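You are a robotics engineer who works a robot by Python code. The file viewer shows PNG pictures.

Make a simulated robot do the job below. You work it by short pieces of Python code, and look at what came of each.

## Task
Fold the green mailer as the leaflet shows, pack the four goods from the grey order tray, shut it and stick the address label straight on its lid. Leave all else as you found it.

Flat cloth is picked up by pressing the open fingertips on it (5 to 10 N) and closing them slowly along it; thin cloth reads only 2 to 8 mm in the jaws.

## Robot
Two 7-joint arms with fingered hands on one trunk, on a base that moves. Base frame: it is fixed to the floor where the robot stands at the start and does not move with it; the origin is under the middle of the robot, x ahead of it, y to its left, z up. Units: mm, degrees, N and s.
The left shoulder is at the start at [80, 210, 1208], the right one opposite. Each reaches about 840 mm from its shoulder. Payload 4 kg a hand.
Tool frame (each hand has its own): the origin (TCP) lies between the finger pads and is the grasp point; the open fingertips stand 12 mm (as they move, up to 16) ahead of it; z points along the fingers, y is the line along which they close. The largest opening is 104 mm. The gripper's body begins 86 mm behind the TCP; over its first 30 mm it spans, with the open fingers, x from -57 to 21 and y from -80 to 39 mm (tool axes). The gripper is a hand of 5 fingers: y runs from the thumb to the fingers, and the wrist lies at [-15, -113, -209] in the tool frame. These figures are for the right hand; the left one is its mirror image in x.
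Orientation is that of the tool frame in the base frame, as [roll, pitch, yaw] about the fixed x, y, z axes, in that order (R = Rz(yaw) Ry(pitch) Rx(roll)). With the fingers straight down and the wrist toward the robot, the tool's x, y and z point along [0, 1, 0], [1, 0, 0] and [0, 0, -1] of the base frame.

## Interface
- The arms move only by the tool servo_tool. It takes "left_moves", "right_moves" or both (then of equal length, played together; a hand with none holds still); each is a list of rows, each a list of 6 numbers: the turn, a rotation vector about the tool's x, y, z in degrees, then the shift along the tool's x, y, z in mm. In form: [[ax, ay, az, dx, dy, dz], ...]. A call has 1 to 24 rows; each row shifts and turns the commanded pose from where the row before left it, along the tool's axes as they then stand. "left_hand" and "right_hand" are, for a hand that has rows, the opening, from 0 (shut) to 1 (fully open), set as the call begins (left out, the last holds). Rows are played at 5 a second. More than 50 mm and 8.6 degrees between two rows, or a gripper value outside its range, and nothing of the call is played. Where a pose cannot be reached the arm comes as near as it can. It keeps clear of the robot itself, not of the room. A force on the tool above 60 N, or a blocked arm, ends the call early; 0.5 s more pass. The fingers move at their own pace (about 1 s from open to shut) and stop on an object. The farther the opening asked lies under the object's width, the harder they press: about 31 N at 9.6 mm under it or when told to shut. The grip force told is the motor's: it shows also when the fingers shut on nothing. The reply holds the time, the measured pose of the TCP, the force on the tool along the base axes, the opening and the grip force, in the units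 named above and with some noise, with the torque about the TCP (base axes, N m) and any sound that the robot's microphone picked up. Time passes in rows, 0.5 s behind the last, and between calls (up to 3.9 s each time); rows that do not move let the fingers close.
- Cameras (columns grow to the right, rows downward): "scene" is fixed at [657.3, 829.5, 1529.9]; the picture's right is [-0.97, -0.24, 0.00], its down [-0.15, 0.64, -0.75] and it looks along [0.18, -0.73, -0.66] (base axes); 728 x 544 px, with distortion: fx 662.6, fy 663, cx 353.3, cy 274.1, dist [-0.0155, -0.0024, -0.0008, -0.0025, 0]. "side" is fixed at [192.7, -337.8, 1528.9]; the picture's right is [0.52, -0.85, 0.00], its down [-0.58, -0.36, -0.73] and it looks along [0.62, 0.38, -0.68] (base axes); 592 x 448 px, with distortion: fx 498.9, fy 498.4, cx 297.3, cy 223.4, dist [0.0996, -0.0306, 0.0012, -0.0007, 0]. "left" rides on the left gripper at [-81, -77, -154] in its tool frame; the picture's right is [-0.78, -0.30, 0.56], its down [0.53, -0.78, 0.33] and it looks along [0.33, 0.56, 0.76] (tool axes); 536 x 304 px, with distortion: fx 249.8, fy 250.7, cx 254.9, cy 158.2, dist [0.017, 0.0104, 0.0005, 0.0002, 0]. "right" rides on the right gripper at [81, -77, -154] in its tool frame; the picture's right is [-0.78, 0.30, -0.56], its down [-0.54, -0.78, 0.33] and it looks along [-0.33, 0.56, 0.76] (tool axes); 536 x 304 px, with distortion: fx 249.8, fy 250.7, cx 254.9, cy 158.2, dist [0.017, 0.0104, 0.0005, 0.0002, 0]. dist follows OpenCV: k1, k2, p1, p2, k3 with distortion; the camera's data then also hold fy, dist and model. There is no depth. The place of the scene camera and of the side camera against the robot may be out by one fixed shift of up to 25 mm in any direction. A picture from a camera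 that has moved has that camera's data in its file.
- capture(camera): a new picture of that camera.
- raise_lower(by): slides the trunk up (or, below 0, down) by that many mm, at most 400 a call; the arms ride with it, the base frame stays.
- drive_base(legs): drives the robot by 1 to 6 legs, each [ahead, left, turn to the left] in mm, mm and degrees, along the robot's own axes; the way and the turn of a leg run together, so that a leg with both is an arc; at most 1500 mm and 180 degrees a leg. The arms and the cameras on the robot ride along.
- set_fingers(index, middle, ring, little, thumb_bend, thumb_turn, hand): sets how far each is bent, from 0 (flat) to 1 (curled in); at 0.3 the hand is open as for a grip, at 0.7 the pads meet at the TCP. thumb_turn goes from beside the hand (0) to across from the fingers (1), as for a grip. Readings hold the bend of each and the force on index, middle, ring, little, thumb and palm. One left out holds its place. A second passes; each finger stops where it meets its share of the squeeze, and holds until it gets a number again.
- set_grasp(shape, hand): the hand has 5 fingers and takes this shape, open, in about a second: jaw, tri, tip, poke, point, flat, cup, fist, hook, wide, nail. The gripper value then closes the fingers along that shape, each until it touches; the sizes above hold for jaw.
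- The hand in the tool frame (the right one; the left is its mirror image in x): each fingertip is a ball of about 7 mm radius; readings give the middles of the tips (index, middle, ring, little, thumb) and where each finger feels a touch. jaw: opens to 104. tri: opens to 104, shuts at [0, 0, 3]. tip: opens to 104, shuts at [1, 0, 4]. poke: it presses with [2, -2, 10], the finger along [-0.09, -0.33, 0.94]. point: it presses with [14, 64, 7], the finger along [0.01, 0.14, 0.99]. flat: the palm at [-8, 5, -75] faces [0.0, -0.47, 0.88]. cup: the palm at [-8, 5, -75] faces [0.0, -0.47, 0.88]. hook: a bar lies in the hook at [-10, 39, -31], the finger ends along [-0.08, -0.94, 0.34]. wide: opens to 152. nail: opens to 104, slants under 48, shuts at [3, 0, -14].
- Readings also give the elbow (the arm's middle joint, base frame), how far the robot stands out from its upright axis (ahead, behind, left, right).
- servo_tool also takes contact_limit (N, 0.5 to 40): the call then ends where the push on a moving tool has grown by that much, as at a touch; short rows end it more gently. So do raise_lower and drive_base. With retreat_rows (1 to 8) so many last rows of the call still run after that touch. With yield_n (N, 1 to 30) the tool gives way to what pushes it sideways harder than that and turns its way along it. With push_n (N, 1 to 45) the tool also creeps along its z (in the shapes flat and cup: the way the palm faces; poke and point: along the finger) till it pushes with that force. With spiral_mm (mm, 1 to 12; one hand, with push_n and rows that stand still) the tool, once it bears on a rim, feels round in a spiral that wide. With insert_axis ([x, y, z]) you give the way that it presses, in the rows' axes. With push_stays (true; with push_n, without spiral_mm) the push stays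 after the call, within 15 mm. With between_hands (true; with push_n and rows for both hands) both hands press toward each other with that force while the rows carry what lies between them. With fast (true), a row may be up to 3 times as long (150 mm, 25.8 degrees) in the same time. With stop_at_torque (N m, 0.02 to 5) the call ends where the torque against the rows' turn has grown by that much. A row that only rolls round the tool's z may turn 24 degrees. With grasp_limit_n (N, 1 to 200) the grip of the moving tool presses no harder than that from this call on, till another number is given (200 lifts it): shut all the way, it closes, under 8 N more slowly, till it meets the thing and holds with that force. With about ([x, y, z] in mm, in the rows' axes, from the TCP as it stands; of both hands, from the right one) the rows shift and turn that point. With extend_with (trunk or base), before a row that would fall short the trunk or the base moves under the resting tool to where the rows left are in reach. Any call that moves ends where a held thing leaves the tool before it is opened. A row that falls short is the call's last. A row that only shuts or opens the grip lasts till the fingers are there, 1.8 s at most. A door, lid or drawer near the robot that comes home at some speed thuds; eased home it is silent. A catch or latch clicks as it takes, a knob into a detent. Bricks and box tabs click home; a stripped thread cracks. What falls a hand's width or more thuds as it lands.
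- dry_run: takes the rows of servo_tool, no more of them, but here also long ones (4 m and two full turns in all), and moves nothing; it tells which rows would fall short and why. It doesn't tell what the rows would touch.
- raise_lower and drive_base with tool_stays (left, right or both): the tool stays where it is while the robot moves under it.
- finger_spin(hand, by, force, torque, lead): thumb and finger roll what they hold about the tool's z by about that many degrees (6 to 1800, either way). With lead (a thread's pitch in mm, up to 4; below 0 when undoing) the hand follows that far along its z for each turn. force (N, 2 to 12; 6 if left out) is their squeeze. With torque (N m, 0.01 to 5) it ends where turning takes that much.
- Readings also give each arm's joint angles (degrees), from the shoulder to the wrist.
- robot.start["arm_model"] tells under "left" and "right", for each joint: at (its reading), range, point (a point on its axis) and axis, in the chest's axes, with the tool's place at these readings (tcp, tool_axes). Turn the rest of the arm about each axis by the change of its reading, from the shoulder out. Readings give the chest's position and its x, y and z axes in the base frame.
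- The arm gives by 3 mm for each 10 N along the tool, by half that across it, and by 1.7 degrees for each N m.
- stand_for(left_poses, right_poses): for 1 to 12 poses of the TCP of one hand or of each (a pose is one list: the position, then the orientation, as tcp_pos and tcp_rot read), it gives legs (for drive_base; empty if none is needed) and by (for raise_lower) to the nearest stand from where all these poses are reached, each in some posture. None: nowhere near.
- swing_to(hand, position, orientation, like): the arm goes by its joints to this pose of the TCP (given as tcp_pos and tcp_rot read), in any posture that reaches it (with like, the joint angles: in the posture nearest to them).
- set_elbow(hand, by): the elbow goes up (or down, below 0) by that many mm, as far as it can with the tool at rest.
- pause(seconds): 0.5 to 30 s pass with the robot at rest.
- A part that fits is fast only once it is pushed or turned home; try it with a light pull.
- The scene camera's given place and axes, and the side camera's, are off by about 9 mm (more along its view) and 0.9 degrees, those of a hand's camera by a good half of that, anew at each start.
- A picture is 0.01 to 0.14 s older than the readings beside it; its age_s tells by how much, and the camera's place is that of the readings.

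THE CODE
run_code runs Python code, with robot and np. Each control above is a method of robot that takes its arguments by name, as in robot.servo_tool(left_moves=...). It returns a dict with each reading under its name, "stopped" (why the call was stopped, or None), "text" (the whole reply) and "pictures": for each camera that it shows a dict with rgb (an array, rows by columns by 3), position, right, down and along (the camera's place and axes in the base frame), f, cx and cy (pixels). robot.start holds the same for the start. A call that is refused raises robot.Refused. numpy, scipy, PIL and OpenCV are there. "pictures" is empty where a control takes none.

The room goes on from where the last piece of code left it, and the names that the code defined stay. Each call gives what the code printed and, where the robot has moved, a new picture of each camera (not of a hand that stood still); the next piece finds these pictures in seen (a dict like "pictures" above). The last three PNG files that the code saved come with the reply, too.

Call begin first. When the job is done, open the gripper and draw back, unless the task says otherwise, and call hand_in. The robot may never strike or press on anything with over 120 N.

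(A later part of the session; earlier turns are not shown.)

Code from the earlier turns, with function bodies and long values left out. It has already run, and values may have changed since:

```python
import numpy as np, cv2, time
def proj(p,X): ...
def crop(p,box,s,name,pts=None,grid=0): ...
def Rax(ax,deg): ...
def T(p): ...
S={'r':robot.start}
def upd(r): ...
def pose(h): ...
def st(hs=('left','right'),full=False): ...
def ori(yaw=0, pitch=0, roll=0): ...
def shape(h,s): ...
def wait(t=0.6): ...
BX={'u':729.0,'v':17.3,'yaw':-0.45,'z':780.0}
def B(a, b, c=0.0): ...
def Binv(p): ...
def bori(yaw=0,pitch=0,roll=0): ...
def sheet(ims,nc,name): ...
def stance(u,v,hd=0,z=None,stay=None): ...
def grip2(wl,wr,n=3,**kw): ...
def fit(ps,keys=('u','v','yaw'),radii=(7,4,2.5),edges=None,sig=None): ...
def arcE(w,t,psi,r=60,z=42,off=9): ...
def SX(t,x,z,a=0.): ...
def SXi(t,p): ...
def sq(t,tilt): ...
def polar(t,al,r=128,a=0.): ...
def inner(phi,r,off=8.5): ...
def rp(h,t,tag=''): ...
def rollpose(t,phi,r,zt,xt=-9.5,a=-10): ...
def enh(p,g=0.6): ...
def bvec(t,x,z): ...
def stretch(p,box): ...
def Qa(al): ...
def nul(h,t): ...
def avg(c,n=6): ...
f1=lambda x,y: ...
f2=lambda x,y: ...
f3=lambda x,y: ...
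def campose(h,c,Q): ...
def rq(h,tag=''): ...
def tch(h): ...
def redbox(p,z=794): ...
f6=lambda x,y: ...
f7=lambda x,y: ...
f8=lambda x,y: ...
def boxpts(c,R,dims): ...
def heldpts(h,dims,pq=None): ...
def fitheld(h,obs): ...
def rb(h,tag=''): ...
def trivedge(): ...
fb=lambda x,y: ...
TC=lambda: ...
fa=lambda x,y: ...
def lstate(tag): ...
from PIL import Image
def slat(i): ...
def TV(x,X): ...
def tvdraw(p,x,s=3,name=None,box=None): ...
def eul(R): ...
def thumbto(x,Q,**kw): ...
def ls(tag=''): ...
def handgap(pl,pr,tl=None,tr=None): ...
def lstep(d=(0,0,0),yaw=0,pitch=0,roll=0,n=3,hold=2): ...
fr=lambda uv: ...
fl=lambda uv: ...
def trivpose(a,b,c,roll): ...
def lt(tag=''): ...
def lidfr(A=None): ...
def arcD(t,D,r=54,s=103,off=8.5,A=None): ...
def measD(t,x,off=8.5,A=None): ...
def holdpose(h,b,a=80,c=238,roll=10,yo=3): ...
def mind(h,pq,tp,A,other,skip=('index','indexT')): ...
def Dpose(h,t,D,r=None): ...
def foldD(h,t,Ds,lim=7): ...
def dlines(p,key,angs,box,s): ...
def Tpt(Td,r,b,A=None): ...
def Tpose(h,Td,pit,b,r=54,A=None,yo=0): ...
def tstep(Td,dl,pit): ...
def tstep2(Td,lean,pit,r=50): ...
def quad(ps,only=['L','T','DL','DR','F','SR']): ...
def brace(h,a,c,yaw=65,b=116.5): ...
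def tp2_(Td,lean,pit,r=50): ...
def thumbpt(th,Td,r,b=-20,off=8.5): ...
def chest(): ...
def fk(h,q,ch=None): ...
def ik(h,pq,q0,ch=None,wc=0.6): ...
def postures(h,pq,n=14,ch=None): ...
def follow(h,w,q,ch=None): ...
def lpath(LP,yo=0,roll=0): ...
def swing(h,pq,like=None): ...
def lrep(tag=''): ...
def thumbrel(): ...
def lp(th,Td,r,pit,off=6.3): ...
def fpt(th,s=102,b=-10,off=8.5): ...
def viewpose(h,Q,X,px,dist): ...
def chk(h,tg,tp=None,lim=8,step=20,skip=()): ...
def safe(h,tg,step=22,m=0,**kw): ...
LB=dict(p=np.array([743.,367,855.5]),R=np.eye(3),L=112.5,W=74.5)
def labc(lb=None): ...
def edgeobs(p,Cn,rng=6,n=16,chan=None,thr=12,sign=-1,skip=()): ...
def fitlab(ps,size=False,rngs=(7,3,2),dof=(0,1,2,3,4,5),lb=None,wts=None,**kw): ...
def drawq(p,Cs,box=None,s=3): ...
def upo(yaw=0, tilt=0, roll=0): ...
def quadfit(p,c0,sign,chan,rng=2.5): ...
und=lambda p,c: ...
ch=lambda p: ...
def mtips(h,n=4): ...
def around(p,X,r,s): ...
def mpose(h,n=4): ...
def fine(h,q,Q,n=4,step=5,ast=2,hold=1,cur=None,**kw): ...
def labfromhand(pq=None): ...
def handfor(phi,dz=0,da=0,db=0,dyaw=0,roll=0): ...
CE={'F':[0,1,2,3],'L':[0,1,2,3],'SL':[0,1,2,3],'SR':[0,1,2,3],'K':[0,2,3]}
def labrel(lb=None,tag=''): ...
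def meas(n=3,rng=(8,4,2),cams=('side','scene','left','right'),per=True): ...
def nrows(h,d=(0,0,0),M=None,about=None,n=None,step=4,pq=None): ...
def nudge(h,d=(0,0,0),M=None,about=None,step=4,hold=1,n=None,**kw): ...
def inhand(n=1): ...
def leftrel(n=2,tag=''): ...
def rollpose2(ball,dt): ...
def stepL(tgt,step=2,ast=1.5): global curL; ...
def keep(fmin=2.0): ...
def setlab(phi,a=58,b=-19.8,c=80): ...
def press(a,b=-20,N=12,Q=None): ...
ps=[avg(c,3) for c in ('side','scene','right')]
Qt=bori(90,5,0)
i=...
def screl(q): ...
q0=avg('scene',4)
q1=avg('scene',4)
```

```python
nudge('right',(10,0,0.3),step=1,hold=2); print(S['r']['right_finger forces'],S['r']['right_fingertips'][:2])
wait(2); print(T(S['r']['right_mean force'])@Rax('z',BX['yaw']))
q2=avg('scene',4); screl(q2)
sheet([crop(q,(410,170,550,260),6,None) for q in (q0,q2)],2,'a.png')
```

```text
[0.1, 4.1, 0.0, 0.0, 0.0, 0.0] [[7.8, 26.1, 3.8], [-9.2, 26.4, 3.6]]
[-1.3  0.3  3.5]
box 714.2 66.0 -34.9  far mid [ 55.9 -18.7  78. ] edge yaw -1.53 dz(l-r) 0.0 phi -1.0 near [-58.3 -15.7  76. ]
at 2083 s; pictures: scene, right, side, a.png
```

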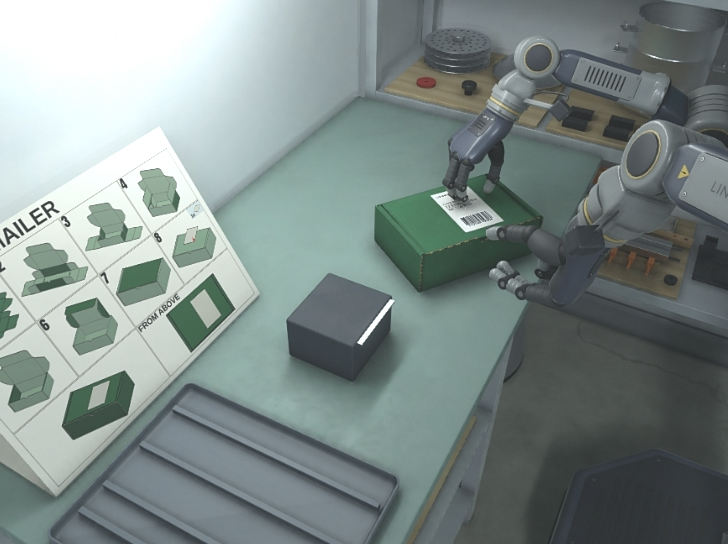

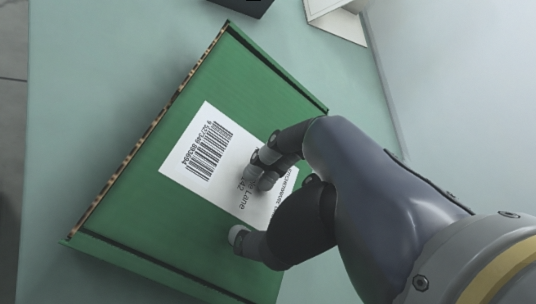

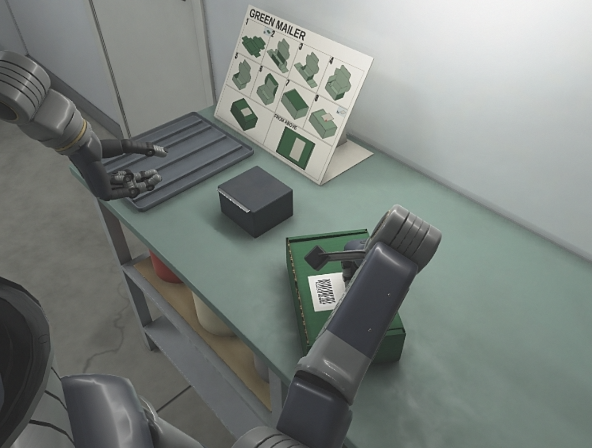

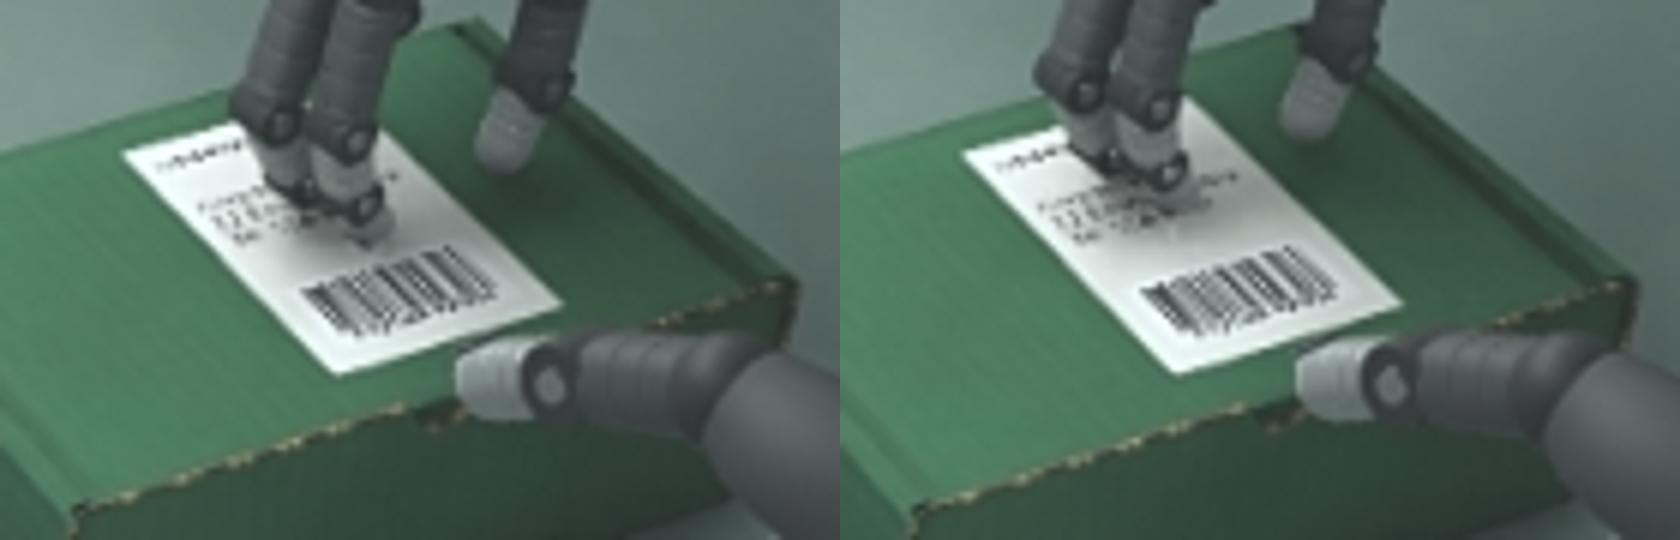

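```python
nudge('right',(0,0,20),step=4)
for b in (-20,4,-44):
    safe('right',[(B(-42,b-26,112),Qt)],m=5,step=15); fine('right',B(-42,b-26,93),Qt,n=2,step=6)
    upd(robot.servo_tool(right_moves=[[0.]*6]*5,push_n=5))
    r=upd(robot.servo_tool(right_moves=nrows('right',(86,0,1.5),n=16),push_n=5))
    print(b,r['stopped'],Binv(pose('right')[0]),r['right_finger forces'])
    nudge('right',(0,0,10),step=3); nudge('right',(0,0,15),step=8)
    screl(avg('scene',2))
safe('right',[(B(40,-90,190),bori(80,-8,0)),(np.array([640,-110,1010.]),ori(25,-15,0))],m=5)
ps=[avg(c,4) for c in ('side','scene','right')]
sheet([crop(ps[0],(270,215,430,385),5,None),crop(ps[1],(360,150,560,310),4.6,None)],2,'a.png')
```

```text
{} every row is in reach
-20 None [ 44.8 -47.3  91.6] [1.6, 4.4, 0.0, 0.1, 0.1, 0.0]
box 714.3 65.7 -34.7  far mid [ 55.8 -18.7  78. ] edge yaw -1.71 dz(l-r) 0.0 phi -1.0 near [-58.3 -15.3  76. ]
{} every row is in reach
4 None [ 43.6 -22.3  90.4] [0.3, 5.3, 0.1, 0.0, 0.1, 0.0]
box 714.4 65.7 -34.8  far mid [ 55.9 -18.6  78. ] edge yaw -1.55 dz(l-r) 0.0 phi -1.0 near [-58.2 -15.5  76. ]
{} every row is in reach
-44 None [ 42.6 -68.2  91.7] [0.0, 6.3, 0.1, 0.1, 0.1, 0.1]
box 714.5 65.6 -34.9  far mid [ 55.9 -18.5  78. ] edge yaw -1.47 dz(l-r) 0.0 phi -1.0 near [-58.2 -15.6  76. ]
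{} every row is in reach
at 2120 s; pictures: scene, right, side, a.png
```

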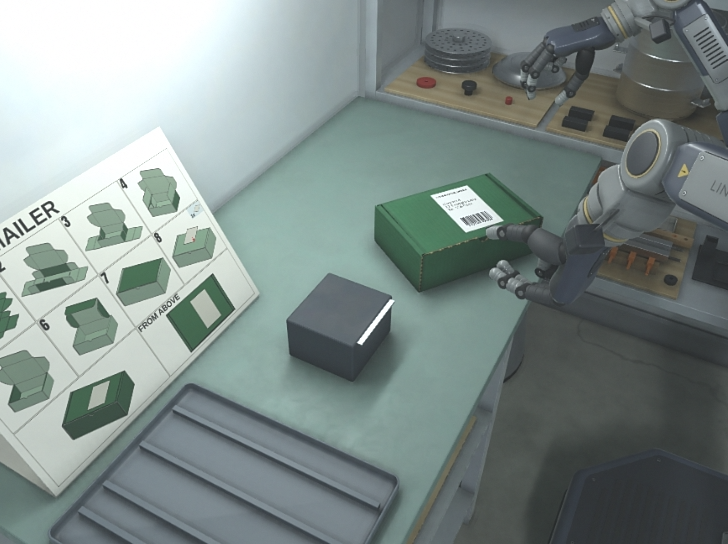

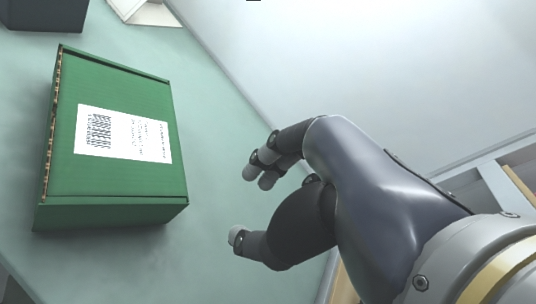

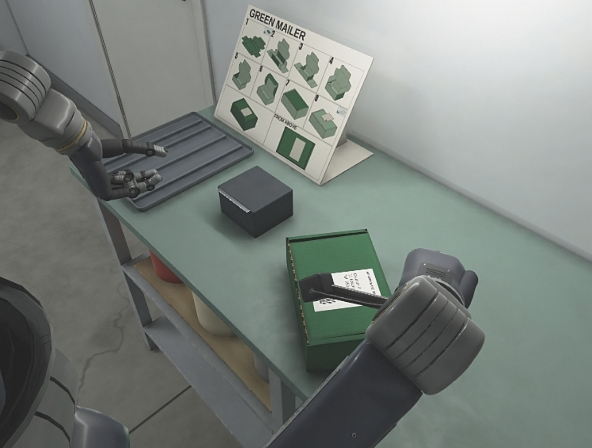

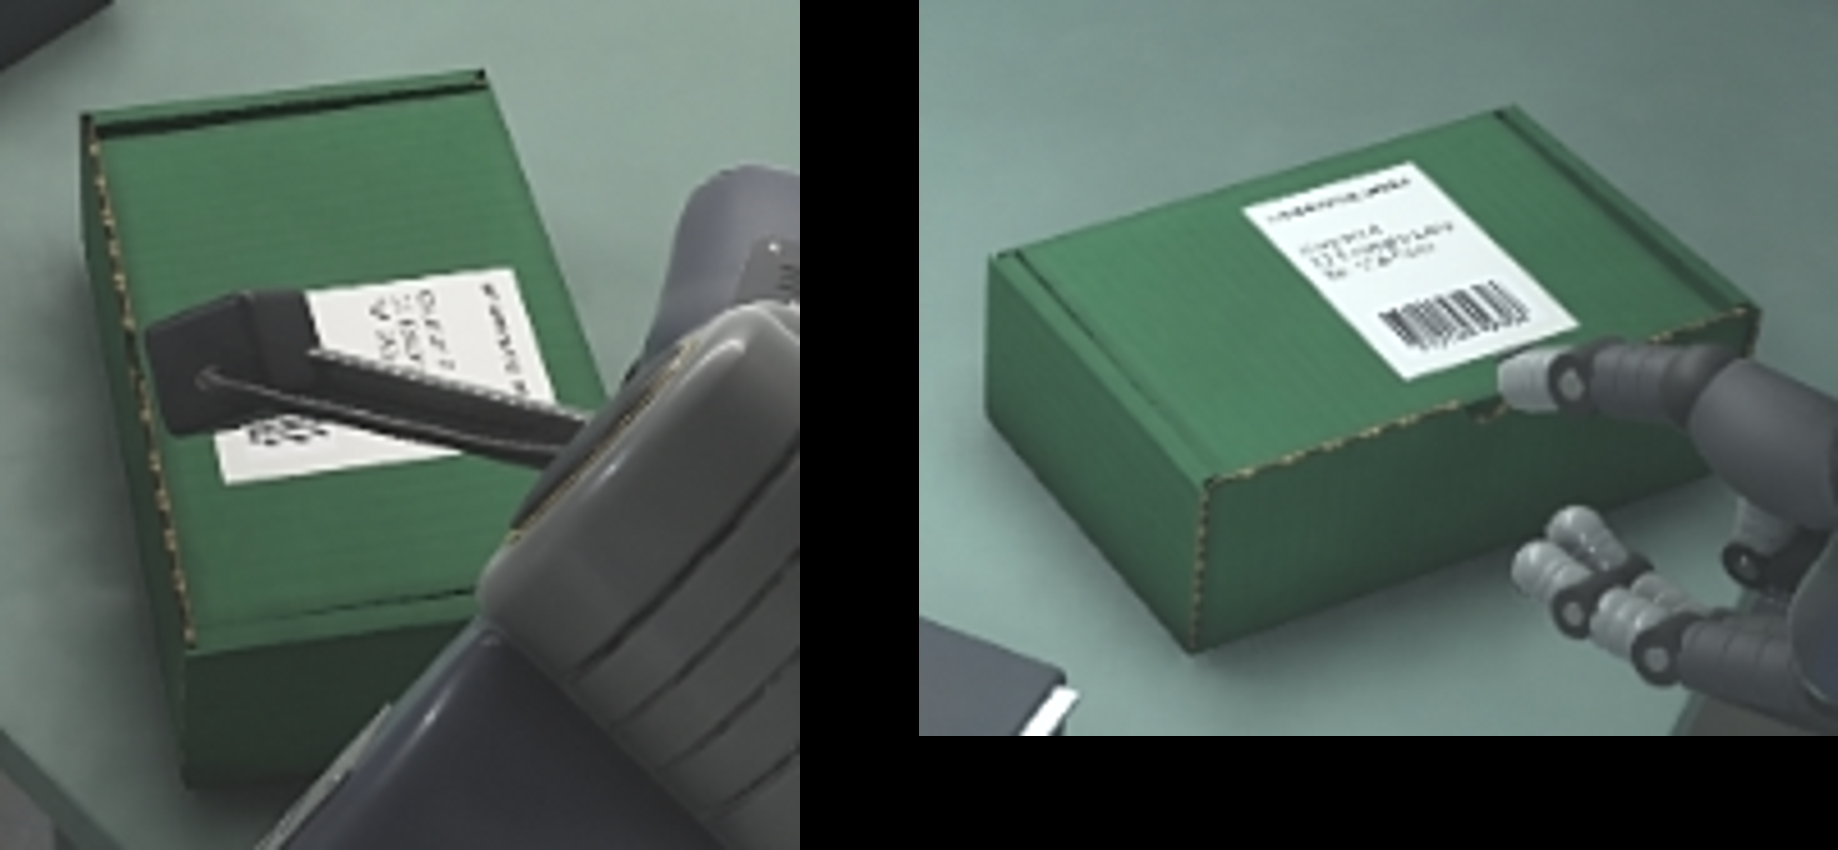

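```python
safe('left',[(np.array([520,400,1050.]),upo(-5,15))],m=5)
best=viewpose('right',ori(35,5,8),B(0,0,76),(150,150),330); print(best[0])
safe('right',[best],m=5,hold=2); q=avg('right',5); print(Binv(q['position']))
def lidview(q,s=4):
    aa=np.arange(95,-95,-1/s); bb=np.arange(135,-135,-1/s); A_,B_=np.meshgrid(aa,bb,indexing='ij')
    P=np.stack([A_.ravel(),B_.ravel(),75.8+A_.ravel()*0.017],1)@Rax('z',BX['yaw']).T+[BX['u'],BX['v'],780]
    uv=proj(q,P).astype(np.float32); return cv2.remap(q['rgb'],uv[:,0].reshape(A_.shape),uv[:,1].reshape(A_.shape),cv2.INTER_CUBIC),aa,bb
im,aa,bb=lidview(q); Image.fromarray(im).save('a.png')
g=cv2.GaussianBlur(im.astype(np.float32).mean(2),(0,0),2)
def vline(b0,sign,ar):
    P=[]
    for a in np.linspace(*ar,25):
        i=np.argmin(abs(aa-a)); j=np.where(abs(bb-b0)<5)[0]; d=sign*np.gradient(g[i-3:i+4].mean(0))[j]; w=np.clip(d-0.5*d.max(),0,None); P.append((a,bb[j]@w/w.sum()))
    k=np.polyfit(*np.array(P).T,1); return round(float(np.degrees(k[0])),2),round(float(k[1]),1)
def hline(a0,sign,br):
    P=[]
    for b in np.linspace(*br,25):
        j=np.argmin(abs(bb-b)); i=np.where(abs(aa-a0)<5)[0]; d=sign*np.gradient(g[:,j-3:j+4].mean(1))[i]; w=np.clip(d-0.5*d.max(),0,None); P.append((b,aa[i]@w/w.sum()))
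    k=np.polyfit(*np.array(P).T,1); return round(float(-np.degrees(k[0])),2),round(float(k[1]),1)
print('lid sides',vline(107,1,(-60,65)),vline(-107,-1,(-60,65)),'label sides',vline(18,1,(-50,50)),vline(-58,-1,(-50,50)))
print('lid back',hline(78,-1,(-95,95)),'label ends',hline(58,1,(-52,12)),hline(-57,-1,(-52,12)))
```

```text
{} every row is in reach
[731.2 -46.7 992.7]
{} every row is in reach
[   1.6 -122.   395.1]
lid sides (0.44, 109.3) (0.09, -106.1) label sides (-0.64, 21.7) (-0.85, -55.0)
lid back (0.05, 77.9) label ends (-1.04, 60.7) (-0.88, -54.3)
at 2123 s; pictures: scene, right, left, side, a.png
```

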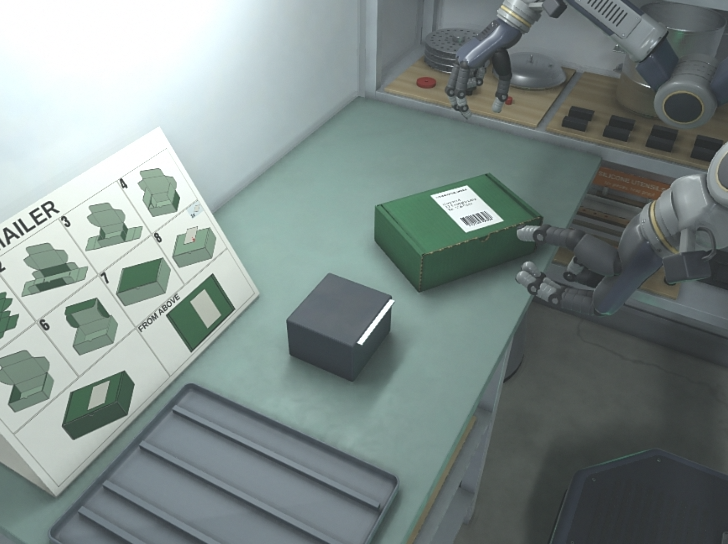

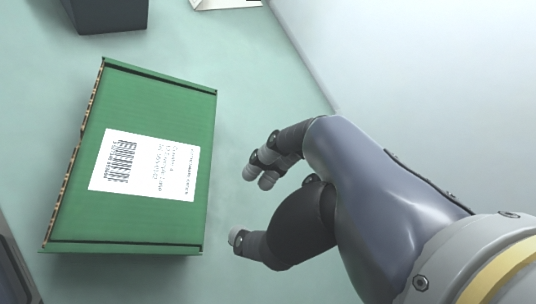

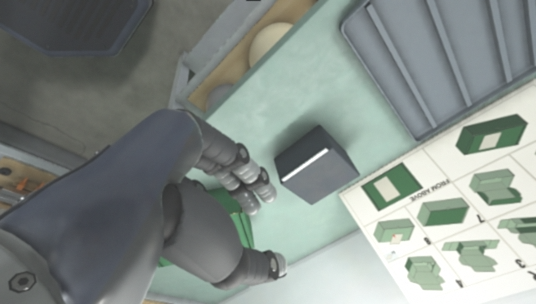

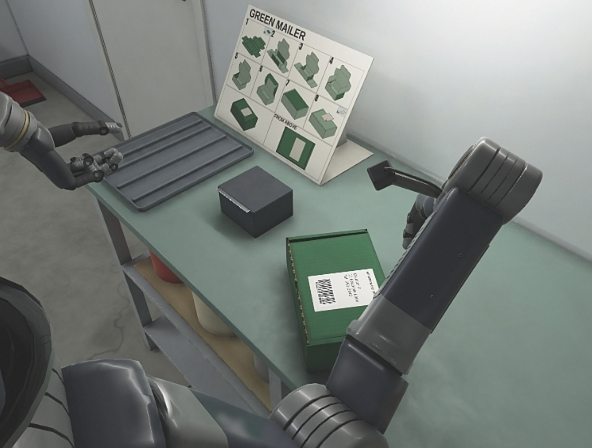

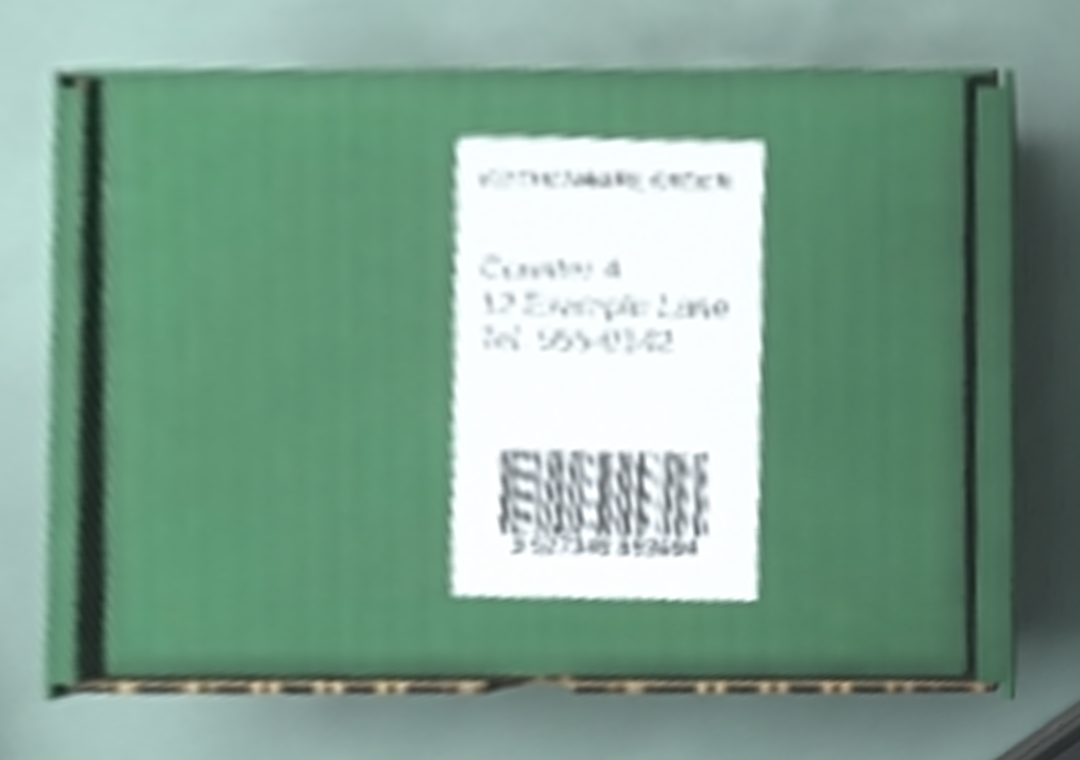

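```python
safe('right',[(np.array([570,-130,1040.]),ori(20,-15,0))],m=5)
shape('right','jaw'); shape('left','jaw')
grip2(1.0,1.0,4,grasp_limit_n=200)
stance(20,110,0)
wait(20)
st()
a=avg('scene',3); b=avg('side',3); s0=robot.start['pictures']
sheet([Image.fromarray(s0['scene']['rgb']),Image.fromarray(a['rgb']),Image.fromarray(s0['side']['rgb']),Image.fromarray(b['rgb'])],2,'b.png')
sheet([crop(b,(270,215,430,385),5,None),crop(a,(360,150,560,310),4.6,None)],2,'a.png')
screl(a)
```

```text
{} every row is in reach
base [  22.5  110.6    0.5 1258.3]
L p [ 401.1  397.2 1050.3] rot [ -0.4  75.  174.8] F [0.7 0.2 0.2] w 96.9 ff [0.1, 0.0, 0.0, 0.0, 0.1, 0.0]
R p [ 450.  -134.8 1039.6] rot [ -0.3 -15.2  20.3] F [-0.2 -0.6  0. ] w 95.3 ff [0.0, 0.0, 0.1, 0.0, 0.1, 0.0]
box 713.5 66.1 -35.1  far mid [ 57.  -18.2  78. ] edge yaw -1.29 dz(l-r) 0.0 phi -1.0 near [-57.1 -15.7  76. ]
at 2153 s; pictures: scene, right, left, side, b.png, a.png
```

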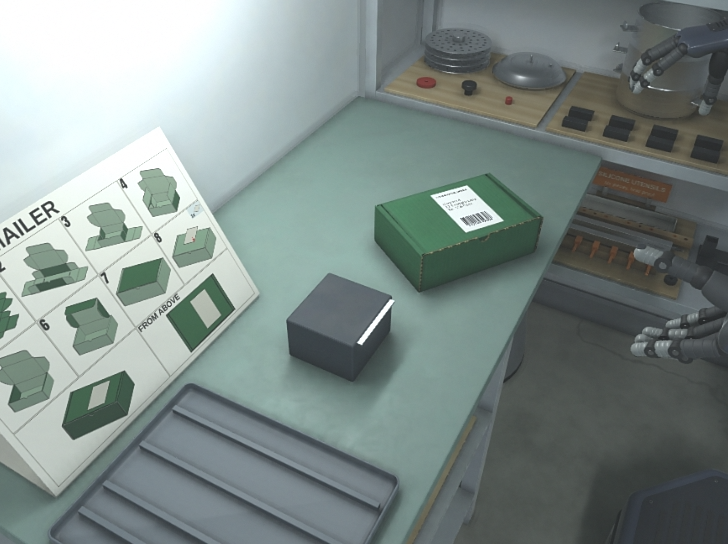

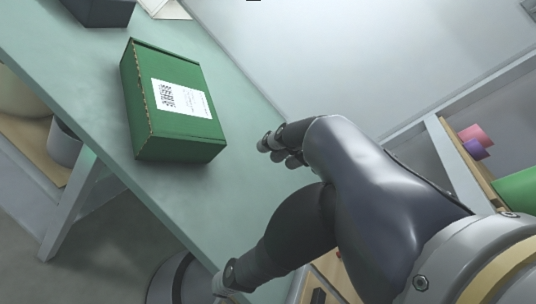

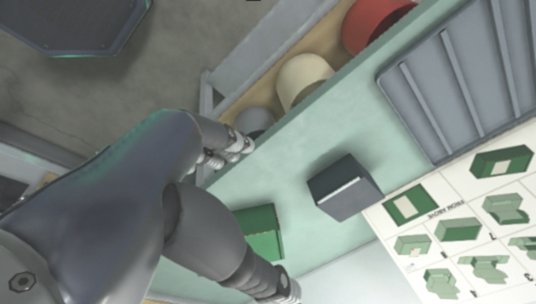

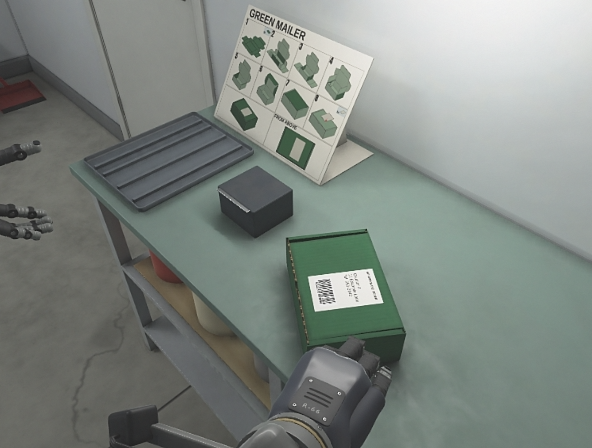

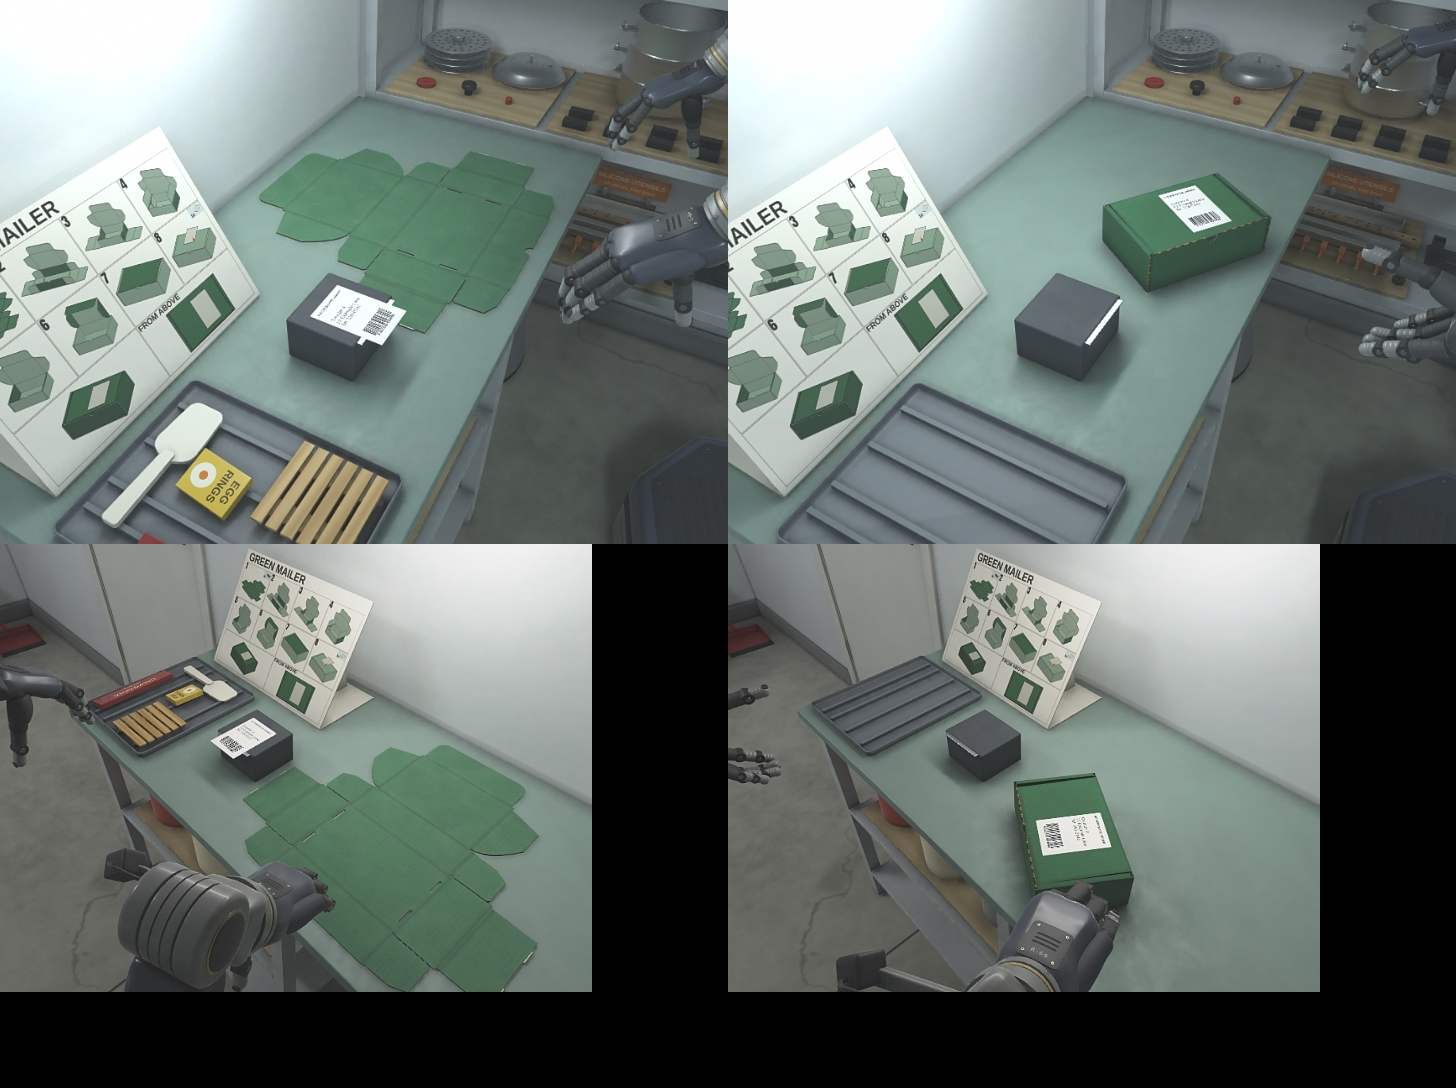

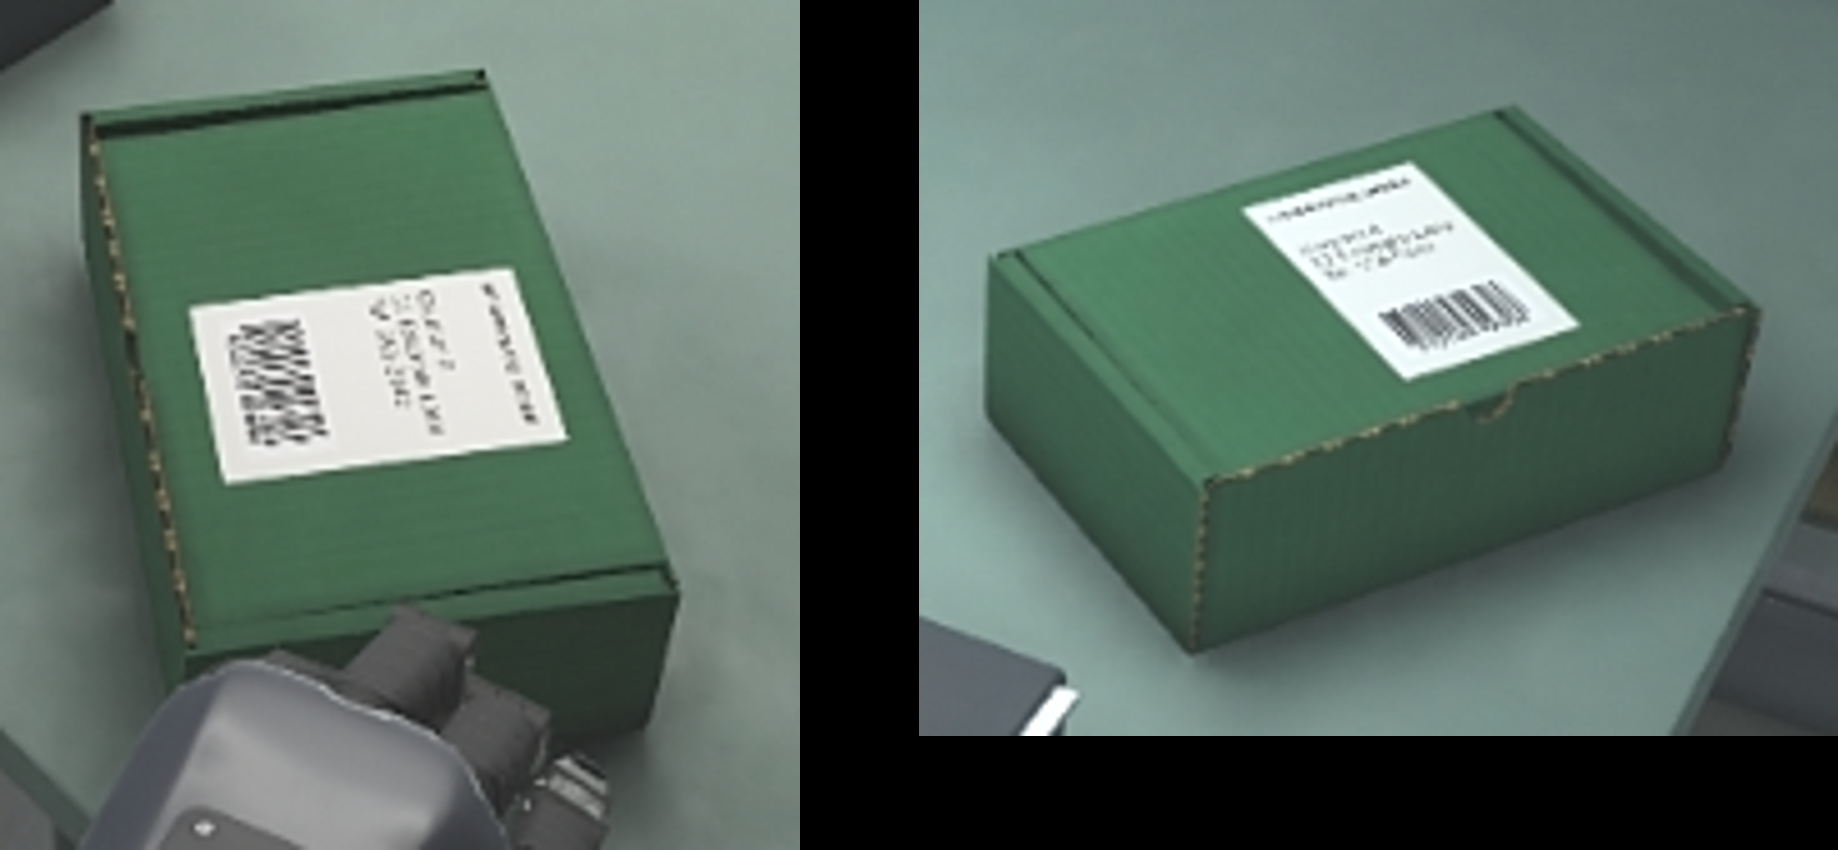

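Request:
hand_in()

```text
Handed in.
```

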